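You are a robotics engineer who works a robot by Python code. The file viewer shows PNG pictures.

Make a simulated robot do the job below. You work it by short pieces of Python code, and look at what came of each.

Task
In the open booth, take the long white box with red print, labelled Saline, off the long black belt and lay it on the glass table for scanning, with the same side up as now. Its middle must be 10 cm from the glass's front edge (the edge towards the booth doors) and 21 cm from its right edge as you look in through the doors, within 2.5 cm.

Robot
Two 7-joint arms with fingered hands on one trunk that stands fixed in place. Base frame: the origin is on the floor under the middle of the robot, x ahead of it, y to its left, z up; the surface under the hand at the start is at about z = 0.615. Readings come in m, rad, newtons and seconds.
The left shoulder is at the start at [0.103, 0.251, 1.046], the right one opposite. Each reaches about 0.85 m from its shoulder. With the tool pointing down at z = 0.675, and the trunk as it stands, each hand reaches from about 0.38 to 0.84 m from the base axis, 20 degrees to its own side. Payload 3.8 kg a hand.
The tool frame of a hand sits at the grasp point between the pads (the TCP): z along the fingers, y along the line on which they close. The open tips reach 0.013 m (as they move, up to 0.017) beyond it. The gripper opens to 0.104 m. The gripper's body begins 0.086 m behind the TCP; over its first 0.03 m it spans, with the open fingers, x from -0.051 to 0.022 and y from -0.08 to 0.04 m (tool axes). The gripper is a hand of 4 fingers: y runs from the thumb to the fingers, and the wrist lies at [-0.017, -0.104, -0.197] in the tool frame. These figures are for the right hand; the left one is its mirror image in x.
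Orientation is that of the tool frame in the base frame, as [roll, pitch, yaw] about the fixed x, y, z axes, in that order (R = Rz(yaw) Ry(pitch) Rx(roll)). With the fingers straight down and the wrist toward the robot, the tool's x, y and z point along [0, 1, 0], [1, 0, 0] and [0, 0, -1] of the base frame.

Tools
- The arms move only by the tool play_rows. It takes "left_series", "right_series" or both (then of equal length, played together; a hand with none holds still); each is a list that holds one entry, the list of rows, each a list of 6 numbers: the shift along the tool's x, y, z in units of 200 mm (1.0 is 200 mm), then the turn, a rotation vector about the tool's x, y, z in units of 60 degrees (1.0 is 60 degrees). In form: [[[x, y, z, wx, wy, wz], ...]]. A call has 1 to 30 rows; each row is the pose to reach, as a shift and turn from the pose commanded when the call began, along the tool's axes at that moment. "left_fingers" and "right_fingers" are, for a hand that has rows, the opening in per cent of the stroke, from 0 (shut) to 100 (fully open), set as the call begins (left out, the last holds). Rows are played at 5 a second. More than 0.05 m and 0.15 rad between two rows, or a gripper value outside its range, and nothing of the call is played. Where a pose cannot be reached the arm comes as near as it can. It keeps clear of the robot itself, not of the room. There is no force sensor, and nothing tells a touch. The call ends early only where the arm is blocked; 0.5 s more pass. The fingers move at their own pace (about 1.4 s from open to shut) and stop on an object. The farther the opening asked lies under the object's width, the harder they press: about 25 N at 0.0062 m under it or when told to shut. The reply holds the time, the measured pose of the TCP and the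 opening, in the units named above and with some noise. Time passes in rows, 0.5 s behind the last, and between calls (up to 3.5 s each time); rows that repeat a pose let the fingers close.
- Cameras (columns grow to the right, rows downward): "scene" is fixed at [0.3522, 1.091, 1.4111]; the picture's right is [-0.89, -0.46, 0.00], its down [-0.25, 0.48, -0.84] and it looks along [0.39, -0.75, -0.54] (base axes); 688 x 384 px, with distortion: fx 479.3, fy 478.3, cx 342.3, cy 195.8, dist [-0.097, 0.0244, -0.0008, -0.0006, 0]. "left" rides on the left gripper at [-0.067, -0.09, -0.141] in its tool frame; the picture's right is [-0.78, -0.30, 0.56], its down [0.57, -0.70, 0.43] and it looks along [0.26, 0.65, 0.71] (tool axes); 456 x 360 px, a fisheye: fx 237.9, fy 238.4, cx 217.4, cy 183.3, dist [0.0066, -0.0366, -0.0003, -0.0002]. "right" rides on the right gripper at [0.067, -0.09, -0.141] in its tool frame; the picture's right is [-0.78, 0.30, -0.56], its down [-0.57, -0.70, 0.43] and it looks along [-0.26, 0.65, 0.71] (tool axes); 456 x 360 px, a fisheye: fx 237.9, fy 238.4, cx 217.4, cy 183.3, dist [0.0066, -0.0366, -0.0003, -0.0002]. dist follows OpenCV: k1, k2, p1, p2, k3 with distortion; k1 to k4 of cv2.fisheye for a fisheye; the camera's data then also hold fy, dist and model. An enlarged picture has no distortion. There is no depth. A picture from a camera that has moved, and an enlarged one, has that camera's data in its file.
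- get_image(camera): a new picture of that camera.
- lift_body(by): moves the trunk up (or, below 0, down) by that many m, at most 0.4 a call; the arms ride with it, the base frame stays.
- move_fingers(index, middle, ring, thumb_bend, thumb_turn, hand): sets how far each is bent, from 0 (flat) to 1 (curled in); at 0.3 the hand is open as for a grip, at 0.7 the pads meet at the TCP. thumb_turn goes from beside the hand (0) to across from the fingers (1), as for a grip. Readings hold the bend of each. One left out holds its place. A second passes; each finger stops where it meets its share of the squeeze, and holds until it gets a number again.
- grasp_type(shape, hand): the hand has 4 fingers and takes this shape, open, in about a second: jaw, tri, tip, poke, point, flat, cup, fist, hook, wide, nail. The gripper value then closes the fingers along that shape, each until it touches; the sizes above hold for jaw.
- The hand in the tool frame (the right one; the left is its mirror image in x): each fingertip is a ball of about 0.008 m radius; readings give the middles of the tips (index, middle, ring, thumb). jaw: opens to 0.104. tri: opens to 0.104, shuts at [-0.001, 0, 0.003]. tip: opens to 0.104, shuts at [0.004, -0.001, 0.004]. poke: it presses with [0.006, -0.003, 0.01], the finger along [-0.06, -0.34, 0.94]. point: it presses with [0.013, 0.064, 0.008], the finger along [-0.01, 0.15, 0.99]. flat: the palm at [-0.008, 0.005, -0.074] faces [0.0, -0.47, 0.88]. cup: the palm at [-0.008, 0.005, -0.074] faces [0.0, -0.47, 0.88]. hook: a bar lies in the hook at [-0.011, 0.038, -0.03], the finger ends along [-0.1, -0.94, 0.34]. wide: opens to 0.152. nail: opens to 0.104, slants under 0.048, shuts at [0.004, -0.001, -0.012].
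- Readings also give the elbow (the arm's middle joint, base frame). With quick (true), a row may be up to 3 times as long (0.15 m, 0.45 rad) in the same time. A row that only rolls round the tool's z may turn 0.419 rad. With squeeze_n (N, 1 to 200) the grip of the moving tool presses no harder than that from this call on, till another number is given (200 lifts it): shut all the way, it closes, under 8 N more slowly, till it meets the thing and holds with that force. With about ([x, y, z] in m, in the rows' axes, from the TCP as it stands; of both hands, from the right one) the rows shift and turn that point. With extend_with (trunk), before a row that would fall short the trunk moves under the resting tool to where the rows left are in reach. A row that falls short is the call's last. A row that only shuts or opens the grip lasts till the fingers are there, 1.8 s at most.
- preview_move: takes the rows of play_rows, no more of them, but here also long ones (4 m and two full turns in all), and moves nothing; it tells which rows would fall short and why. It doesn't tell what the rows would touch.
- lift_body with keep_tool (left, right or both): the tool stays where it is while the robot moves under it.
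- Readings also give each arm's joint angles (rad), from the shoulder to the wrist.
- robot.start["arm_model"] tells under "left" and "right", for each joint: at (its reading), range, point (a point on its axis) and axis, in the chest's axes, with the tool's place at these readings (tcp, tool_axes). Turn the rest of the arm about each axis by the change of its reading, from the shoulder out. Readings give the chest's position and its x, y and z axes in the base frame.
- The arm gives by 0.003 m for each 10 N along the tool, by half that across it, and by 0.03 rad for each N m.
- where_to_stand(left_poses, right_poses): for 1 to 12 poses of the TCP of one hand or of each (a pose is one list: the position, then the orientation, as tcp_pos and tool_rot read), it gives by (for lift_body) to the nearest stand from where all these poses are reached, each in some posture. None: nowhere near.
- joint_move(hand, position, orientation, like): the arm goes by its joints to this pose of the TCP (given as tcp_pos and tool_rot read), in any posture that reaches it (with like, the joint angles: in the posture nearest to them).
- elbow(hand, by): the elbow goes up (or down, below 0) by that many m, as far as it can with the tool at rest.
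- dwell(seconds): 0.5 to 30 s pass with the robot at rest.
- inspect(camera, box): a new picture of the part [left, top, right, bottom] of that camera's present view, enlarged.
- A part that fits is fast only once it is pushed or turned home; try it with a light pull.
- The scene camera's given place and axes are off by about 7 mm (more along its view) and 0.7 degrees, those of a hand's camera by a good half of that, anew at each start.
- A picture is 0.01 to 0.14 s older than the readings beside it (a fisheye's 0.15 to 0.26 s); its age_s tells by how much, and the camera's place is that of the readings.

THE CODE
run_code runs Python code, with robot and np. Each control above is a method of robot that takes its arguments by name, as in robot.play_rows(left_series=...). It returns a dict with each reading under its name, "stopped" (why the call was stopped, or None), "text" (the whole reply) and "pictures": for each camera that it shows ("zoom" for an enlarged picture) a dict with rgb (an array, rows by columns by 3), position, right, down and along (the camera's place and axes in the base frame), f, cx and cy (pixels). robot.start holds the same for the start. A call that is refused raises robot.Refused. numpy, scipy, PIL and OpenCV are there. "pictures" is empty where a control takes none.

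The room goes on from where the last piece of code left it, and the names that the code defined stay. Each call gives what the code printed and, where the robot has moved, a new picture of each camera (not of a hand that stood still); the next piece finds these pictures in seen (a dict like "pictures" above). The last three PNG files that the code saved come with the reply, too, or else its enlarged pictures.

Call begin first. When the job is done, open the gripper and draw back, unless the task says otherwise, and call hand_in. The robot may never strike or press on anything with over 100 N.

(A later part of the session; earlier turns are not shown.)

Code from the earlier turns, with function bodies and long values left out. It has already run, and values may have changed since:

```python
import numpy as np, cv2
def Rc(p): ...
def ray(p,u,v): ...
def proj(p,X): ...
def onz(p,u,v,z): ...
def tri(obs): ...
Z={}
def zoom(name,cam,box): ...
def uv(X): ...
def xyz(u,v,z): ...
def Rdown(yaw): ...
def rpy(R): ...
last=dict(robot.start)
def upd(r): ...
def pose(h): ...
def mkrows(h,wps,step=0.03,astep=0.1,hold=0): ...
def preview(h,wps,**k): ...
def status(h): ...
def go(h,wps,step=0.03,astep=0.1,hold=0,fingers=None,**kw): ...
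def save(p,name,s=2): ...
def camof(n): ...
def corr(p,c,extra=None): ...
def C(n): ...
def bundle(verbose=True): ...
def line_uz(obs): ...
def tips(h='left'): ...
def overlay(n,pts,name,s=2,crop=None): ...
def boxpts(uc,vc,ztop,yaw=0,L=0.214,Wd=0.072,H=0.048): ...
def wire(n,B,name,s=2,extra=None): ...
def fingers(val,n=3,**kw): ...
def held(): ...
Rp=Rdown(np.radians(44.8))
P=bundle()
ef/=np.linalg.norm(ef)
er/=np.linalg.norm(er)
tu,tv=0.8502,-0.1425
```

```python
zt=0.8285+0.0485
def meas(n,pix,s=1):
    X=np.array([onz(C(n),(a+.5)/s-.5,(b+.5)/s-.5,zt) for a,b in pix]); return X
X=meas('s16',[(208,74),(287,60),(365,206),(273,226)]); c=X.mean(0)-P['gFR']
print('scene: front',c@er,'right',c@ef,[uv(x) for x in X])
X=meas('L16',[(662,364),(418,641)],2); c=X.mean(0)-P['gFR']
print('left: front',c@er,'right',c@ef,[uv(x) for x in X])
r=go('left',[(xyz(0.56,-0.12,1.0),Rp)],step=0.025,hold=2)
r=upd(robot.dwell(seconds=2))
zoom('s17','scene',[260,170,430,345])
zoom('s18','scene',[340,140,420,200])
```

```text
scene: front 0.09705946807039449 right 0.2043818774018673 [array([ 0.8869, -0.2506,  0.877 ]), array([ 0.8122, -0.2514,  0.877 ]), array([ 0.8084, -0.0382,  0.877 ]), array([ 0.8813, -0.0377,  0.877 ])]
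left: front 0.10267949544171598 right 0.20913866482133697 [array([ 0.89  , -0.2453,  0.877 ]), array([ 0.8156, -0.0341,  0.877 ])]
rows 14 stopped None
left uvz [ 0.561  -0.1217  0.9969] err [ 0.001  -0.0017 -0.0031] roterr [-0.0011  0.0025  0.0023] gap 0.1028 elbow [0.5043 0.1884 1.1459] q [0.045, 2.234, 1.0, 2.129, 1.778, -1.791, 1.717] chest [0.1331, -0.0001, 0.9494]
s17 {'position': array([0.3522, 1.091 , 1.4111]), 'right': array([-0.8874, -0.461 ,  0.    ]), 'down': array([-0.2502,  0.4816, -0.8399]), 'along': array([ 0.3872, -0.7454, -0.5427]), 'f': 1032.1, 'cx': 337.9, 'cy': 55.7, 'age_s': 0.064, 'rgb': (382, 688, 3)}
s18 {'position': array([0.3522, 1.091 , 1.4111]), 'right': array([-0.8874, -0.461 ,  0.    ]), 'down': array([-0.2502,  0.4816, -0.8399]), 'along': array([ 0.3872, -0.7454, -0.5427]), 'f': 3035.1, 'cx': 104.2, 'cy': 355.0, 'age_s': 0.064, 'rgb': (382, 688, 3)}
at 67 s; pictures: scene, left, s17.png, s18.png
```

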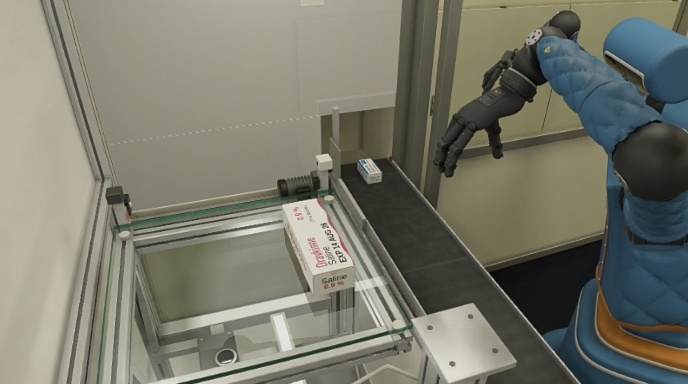

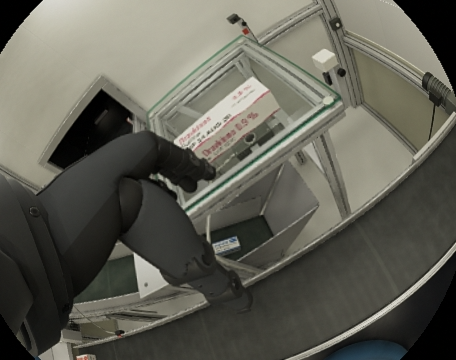

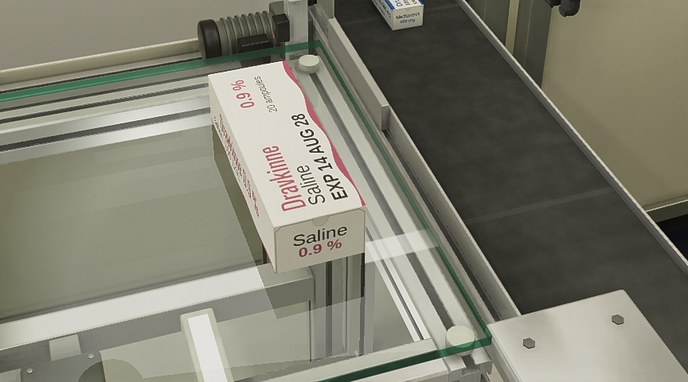

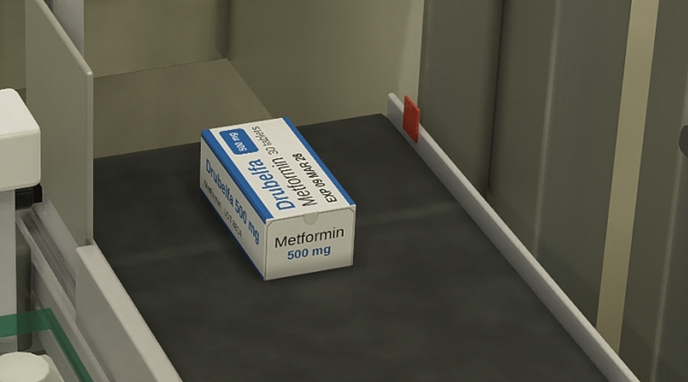

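```python
r=go('left',[(xyz(0.56,0.0,1.0),Rdown(np.radians(75)))],step=0.025,hold=2)
Z['L19']=robot.get_image(camera='left')['pictures']['left']; save(Z['L19'],'L19')
```

```text
rows 8 stopped None
left uvz [ 0.5612 -0.0001  0.9989] err [ 0.0012 -0.0001 -0.0011] roterr [-0.0046  0.0043  0.0002] gap 0.1028 elbow [0.4261 0.2614 1.1642] q [0.588, 2.297, 0.426, 2.218, 1.951, -1.864, 1.946] chest [0.133, -0.0001, 0.9491]
at 69 s; pictures: scene, left, L19.png
```

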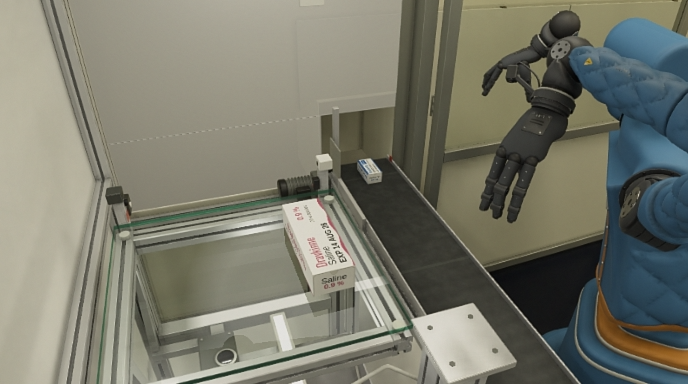

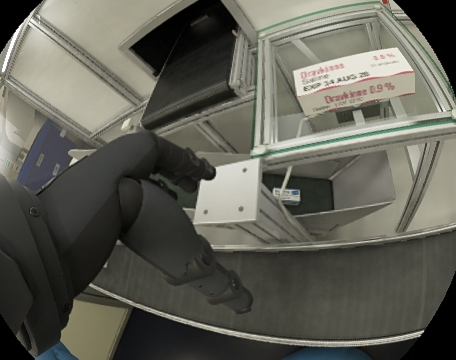

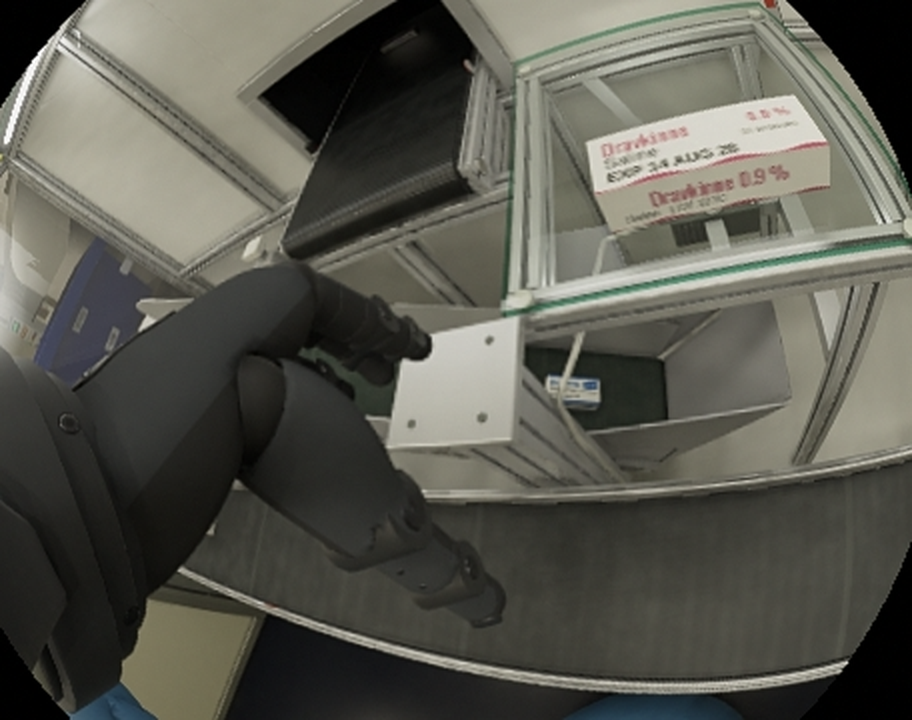

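```python
Xo=onz(C('L19'),104,262,0.63); print(uv(Xo))
wp=[(xyz(0.52,0.03,1.0),Rdown(np.radians(100)))]
pr=preview('left',wp,step=0.025)
if 'every row is in reach' in pr['text']:
    r=go('left',wp,step=0.025,hold=2)
    Z['L20']=robot.get_image(camera='left')['pictures']['left']; save(Z['L20'],'L20'); print(proj(C('L20'),Xo))
```

```text
[0.5322 0.8388 0.63  ]
every row is in reach
left fingertips at the last pose, as now bent (base frame): [[0.353, 0.445, 0.995], [0.33, 0.443, 0.994], [0.306, 0.439, 0.997], [0.361, 0.327, 0.997]]
rows 7 stopped None
left uvz [0.519  0.0292 0.9986] err [-0.001  -0.0008 -0.0014] roterr [ 0.001   0.0032 -0.0009] gap 0.1028 elbow [0.3895 0.2492 1.1975] q [0.642, 2.45, 0.346, 2.241, 2.187, -1.953, 2.32] chest [0.1327, -0.0001, 0.9492]
[[139.4763 178.7251]]
at 70 s; pictures: scene, left, L20.png
```

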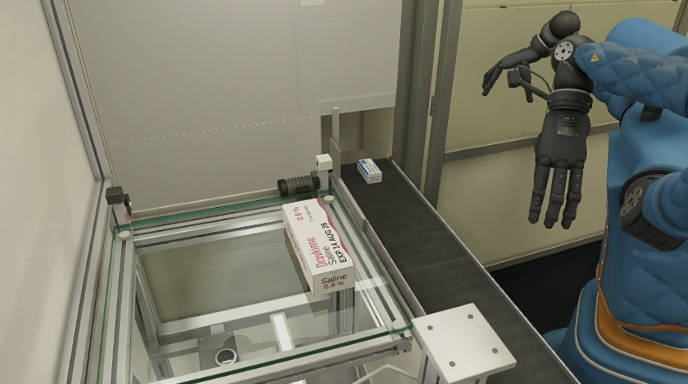

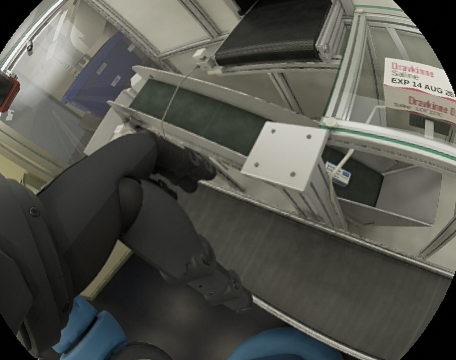

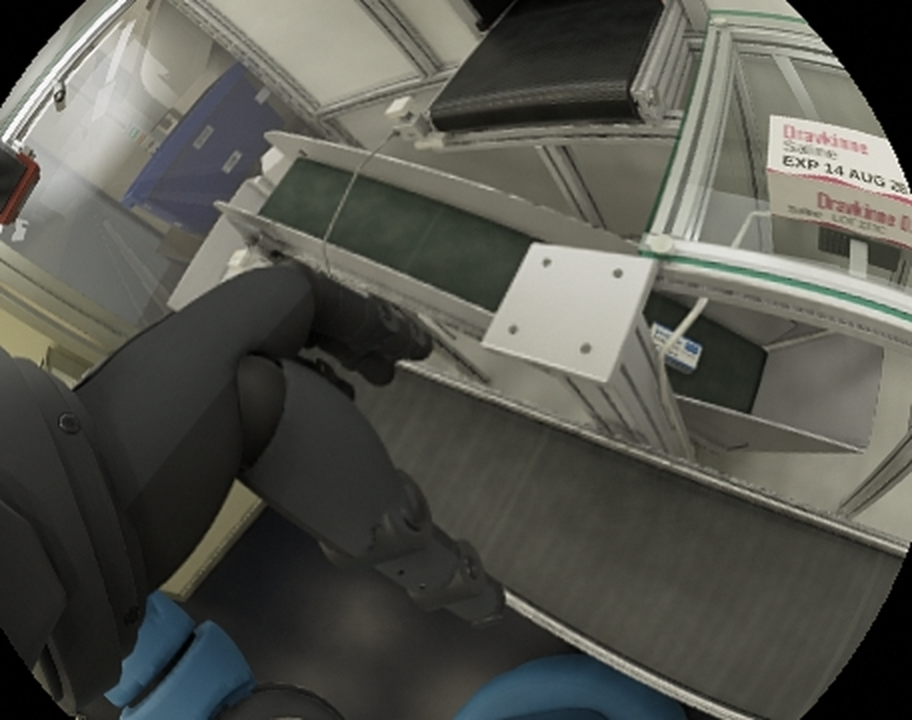

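```python
r=go('left',[(xyz(0.54,-0.02,1.0),Rdown(np.radians(56)))],step=0.025,hold=2)
Z['L21']=robot.get_image(camera='left')['pictures']['left']; a,b=proj(C('L21'),Xo)[0]; print(a,b)
a=int(a);b=int(min(b,330))
zoom('l21','left',[a-30,b-30,a+30,b+30])
```

```text
rows 10 stopped None
left uvz [ 0.5408 -0.0215  0.9993] err [ 0.0008 -0.0015 -0.0007] roterr [-0.0016 -0.0013 -0.0032] gap 0.1028 elbow [0.4211 0.2735 1.1559] q [0.653, 2.257, 0.469, 2.288, 1.948, -1.742, 1.714] chest [0.1327, 0.0012, 0.949]
96.53957124039839 320.1221339769868
l21 {'position': array([0.4047, 0.2527, 1.1388]), 'right': array([ 0.4778, -0.6805, -0.5556]), 'down': array([-0.8666, -0.2616, -0.4248]), 'along': array([ 0.1438,  0.6845, -0.7148]), 'f': 795.3, 'cx': 793.5, 'cy': -405.0, 'age_s': 0.19, 'rgb': (456, 456, 3)}
at 72 s; pictures: scene, left, l21.png
```

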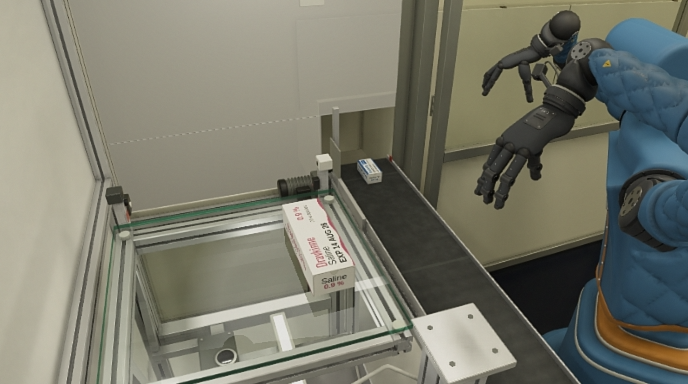

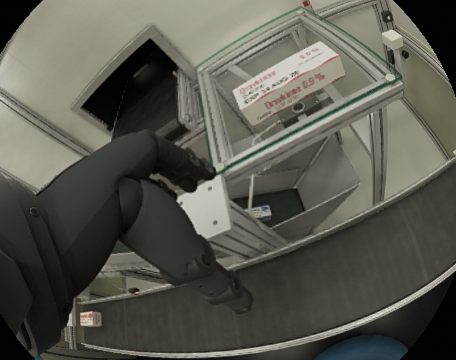

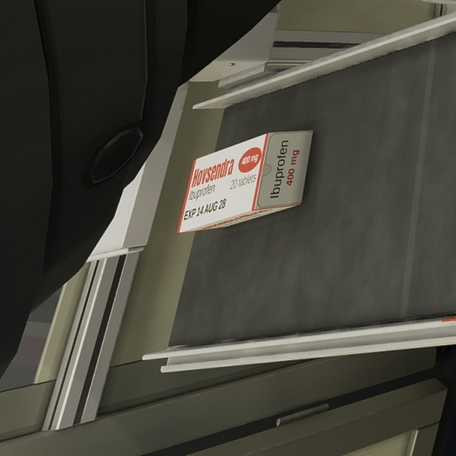

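Request:
hand_in()

```text
Handed in.
```

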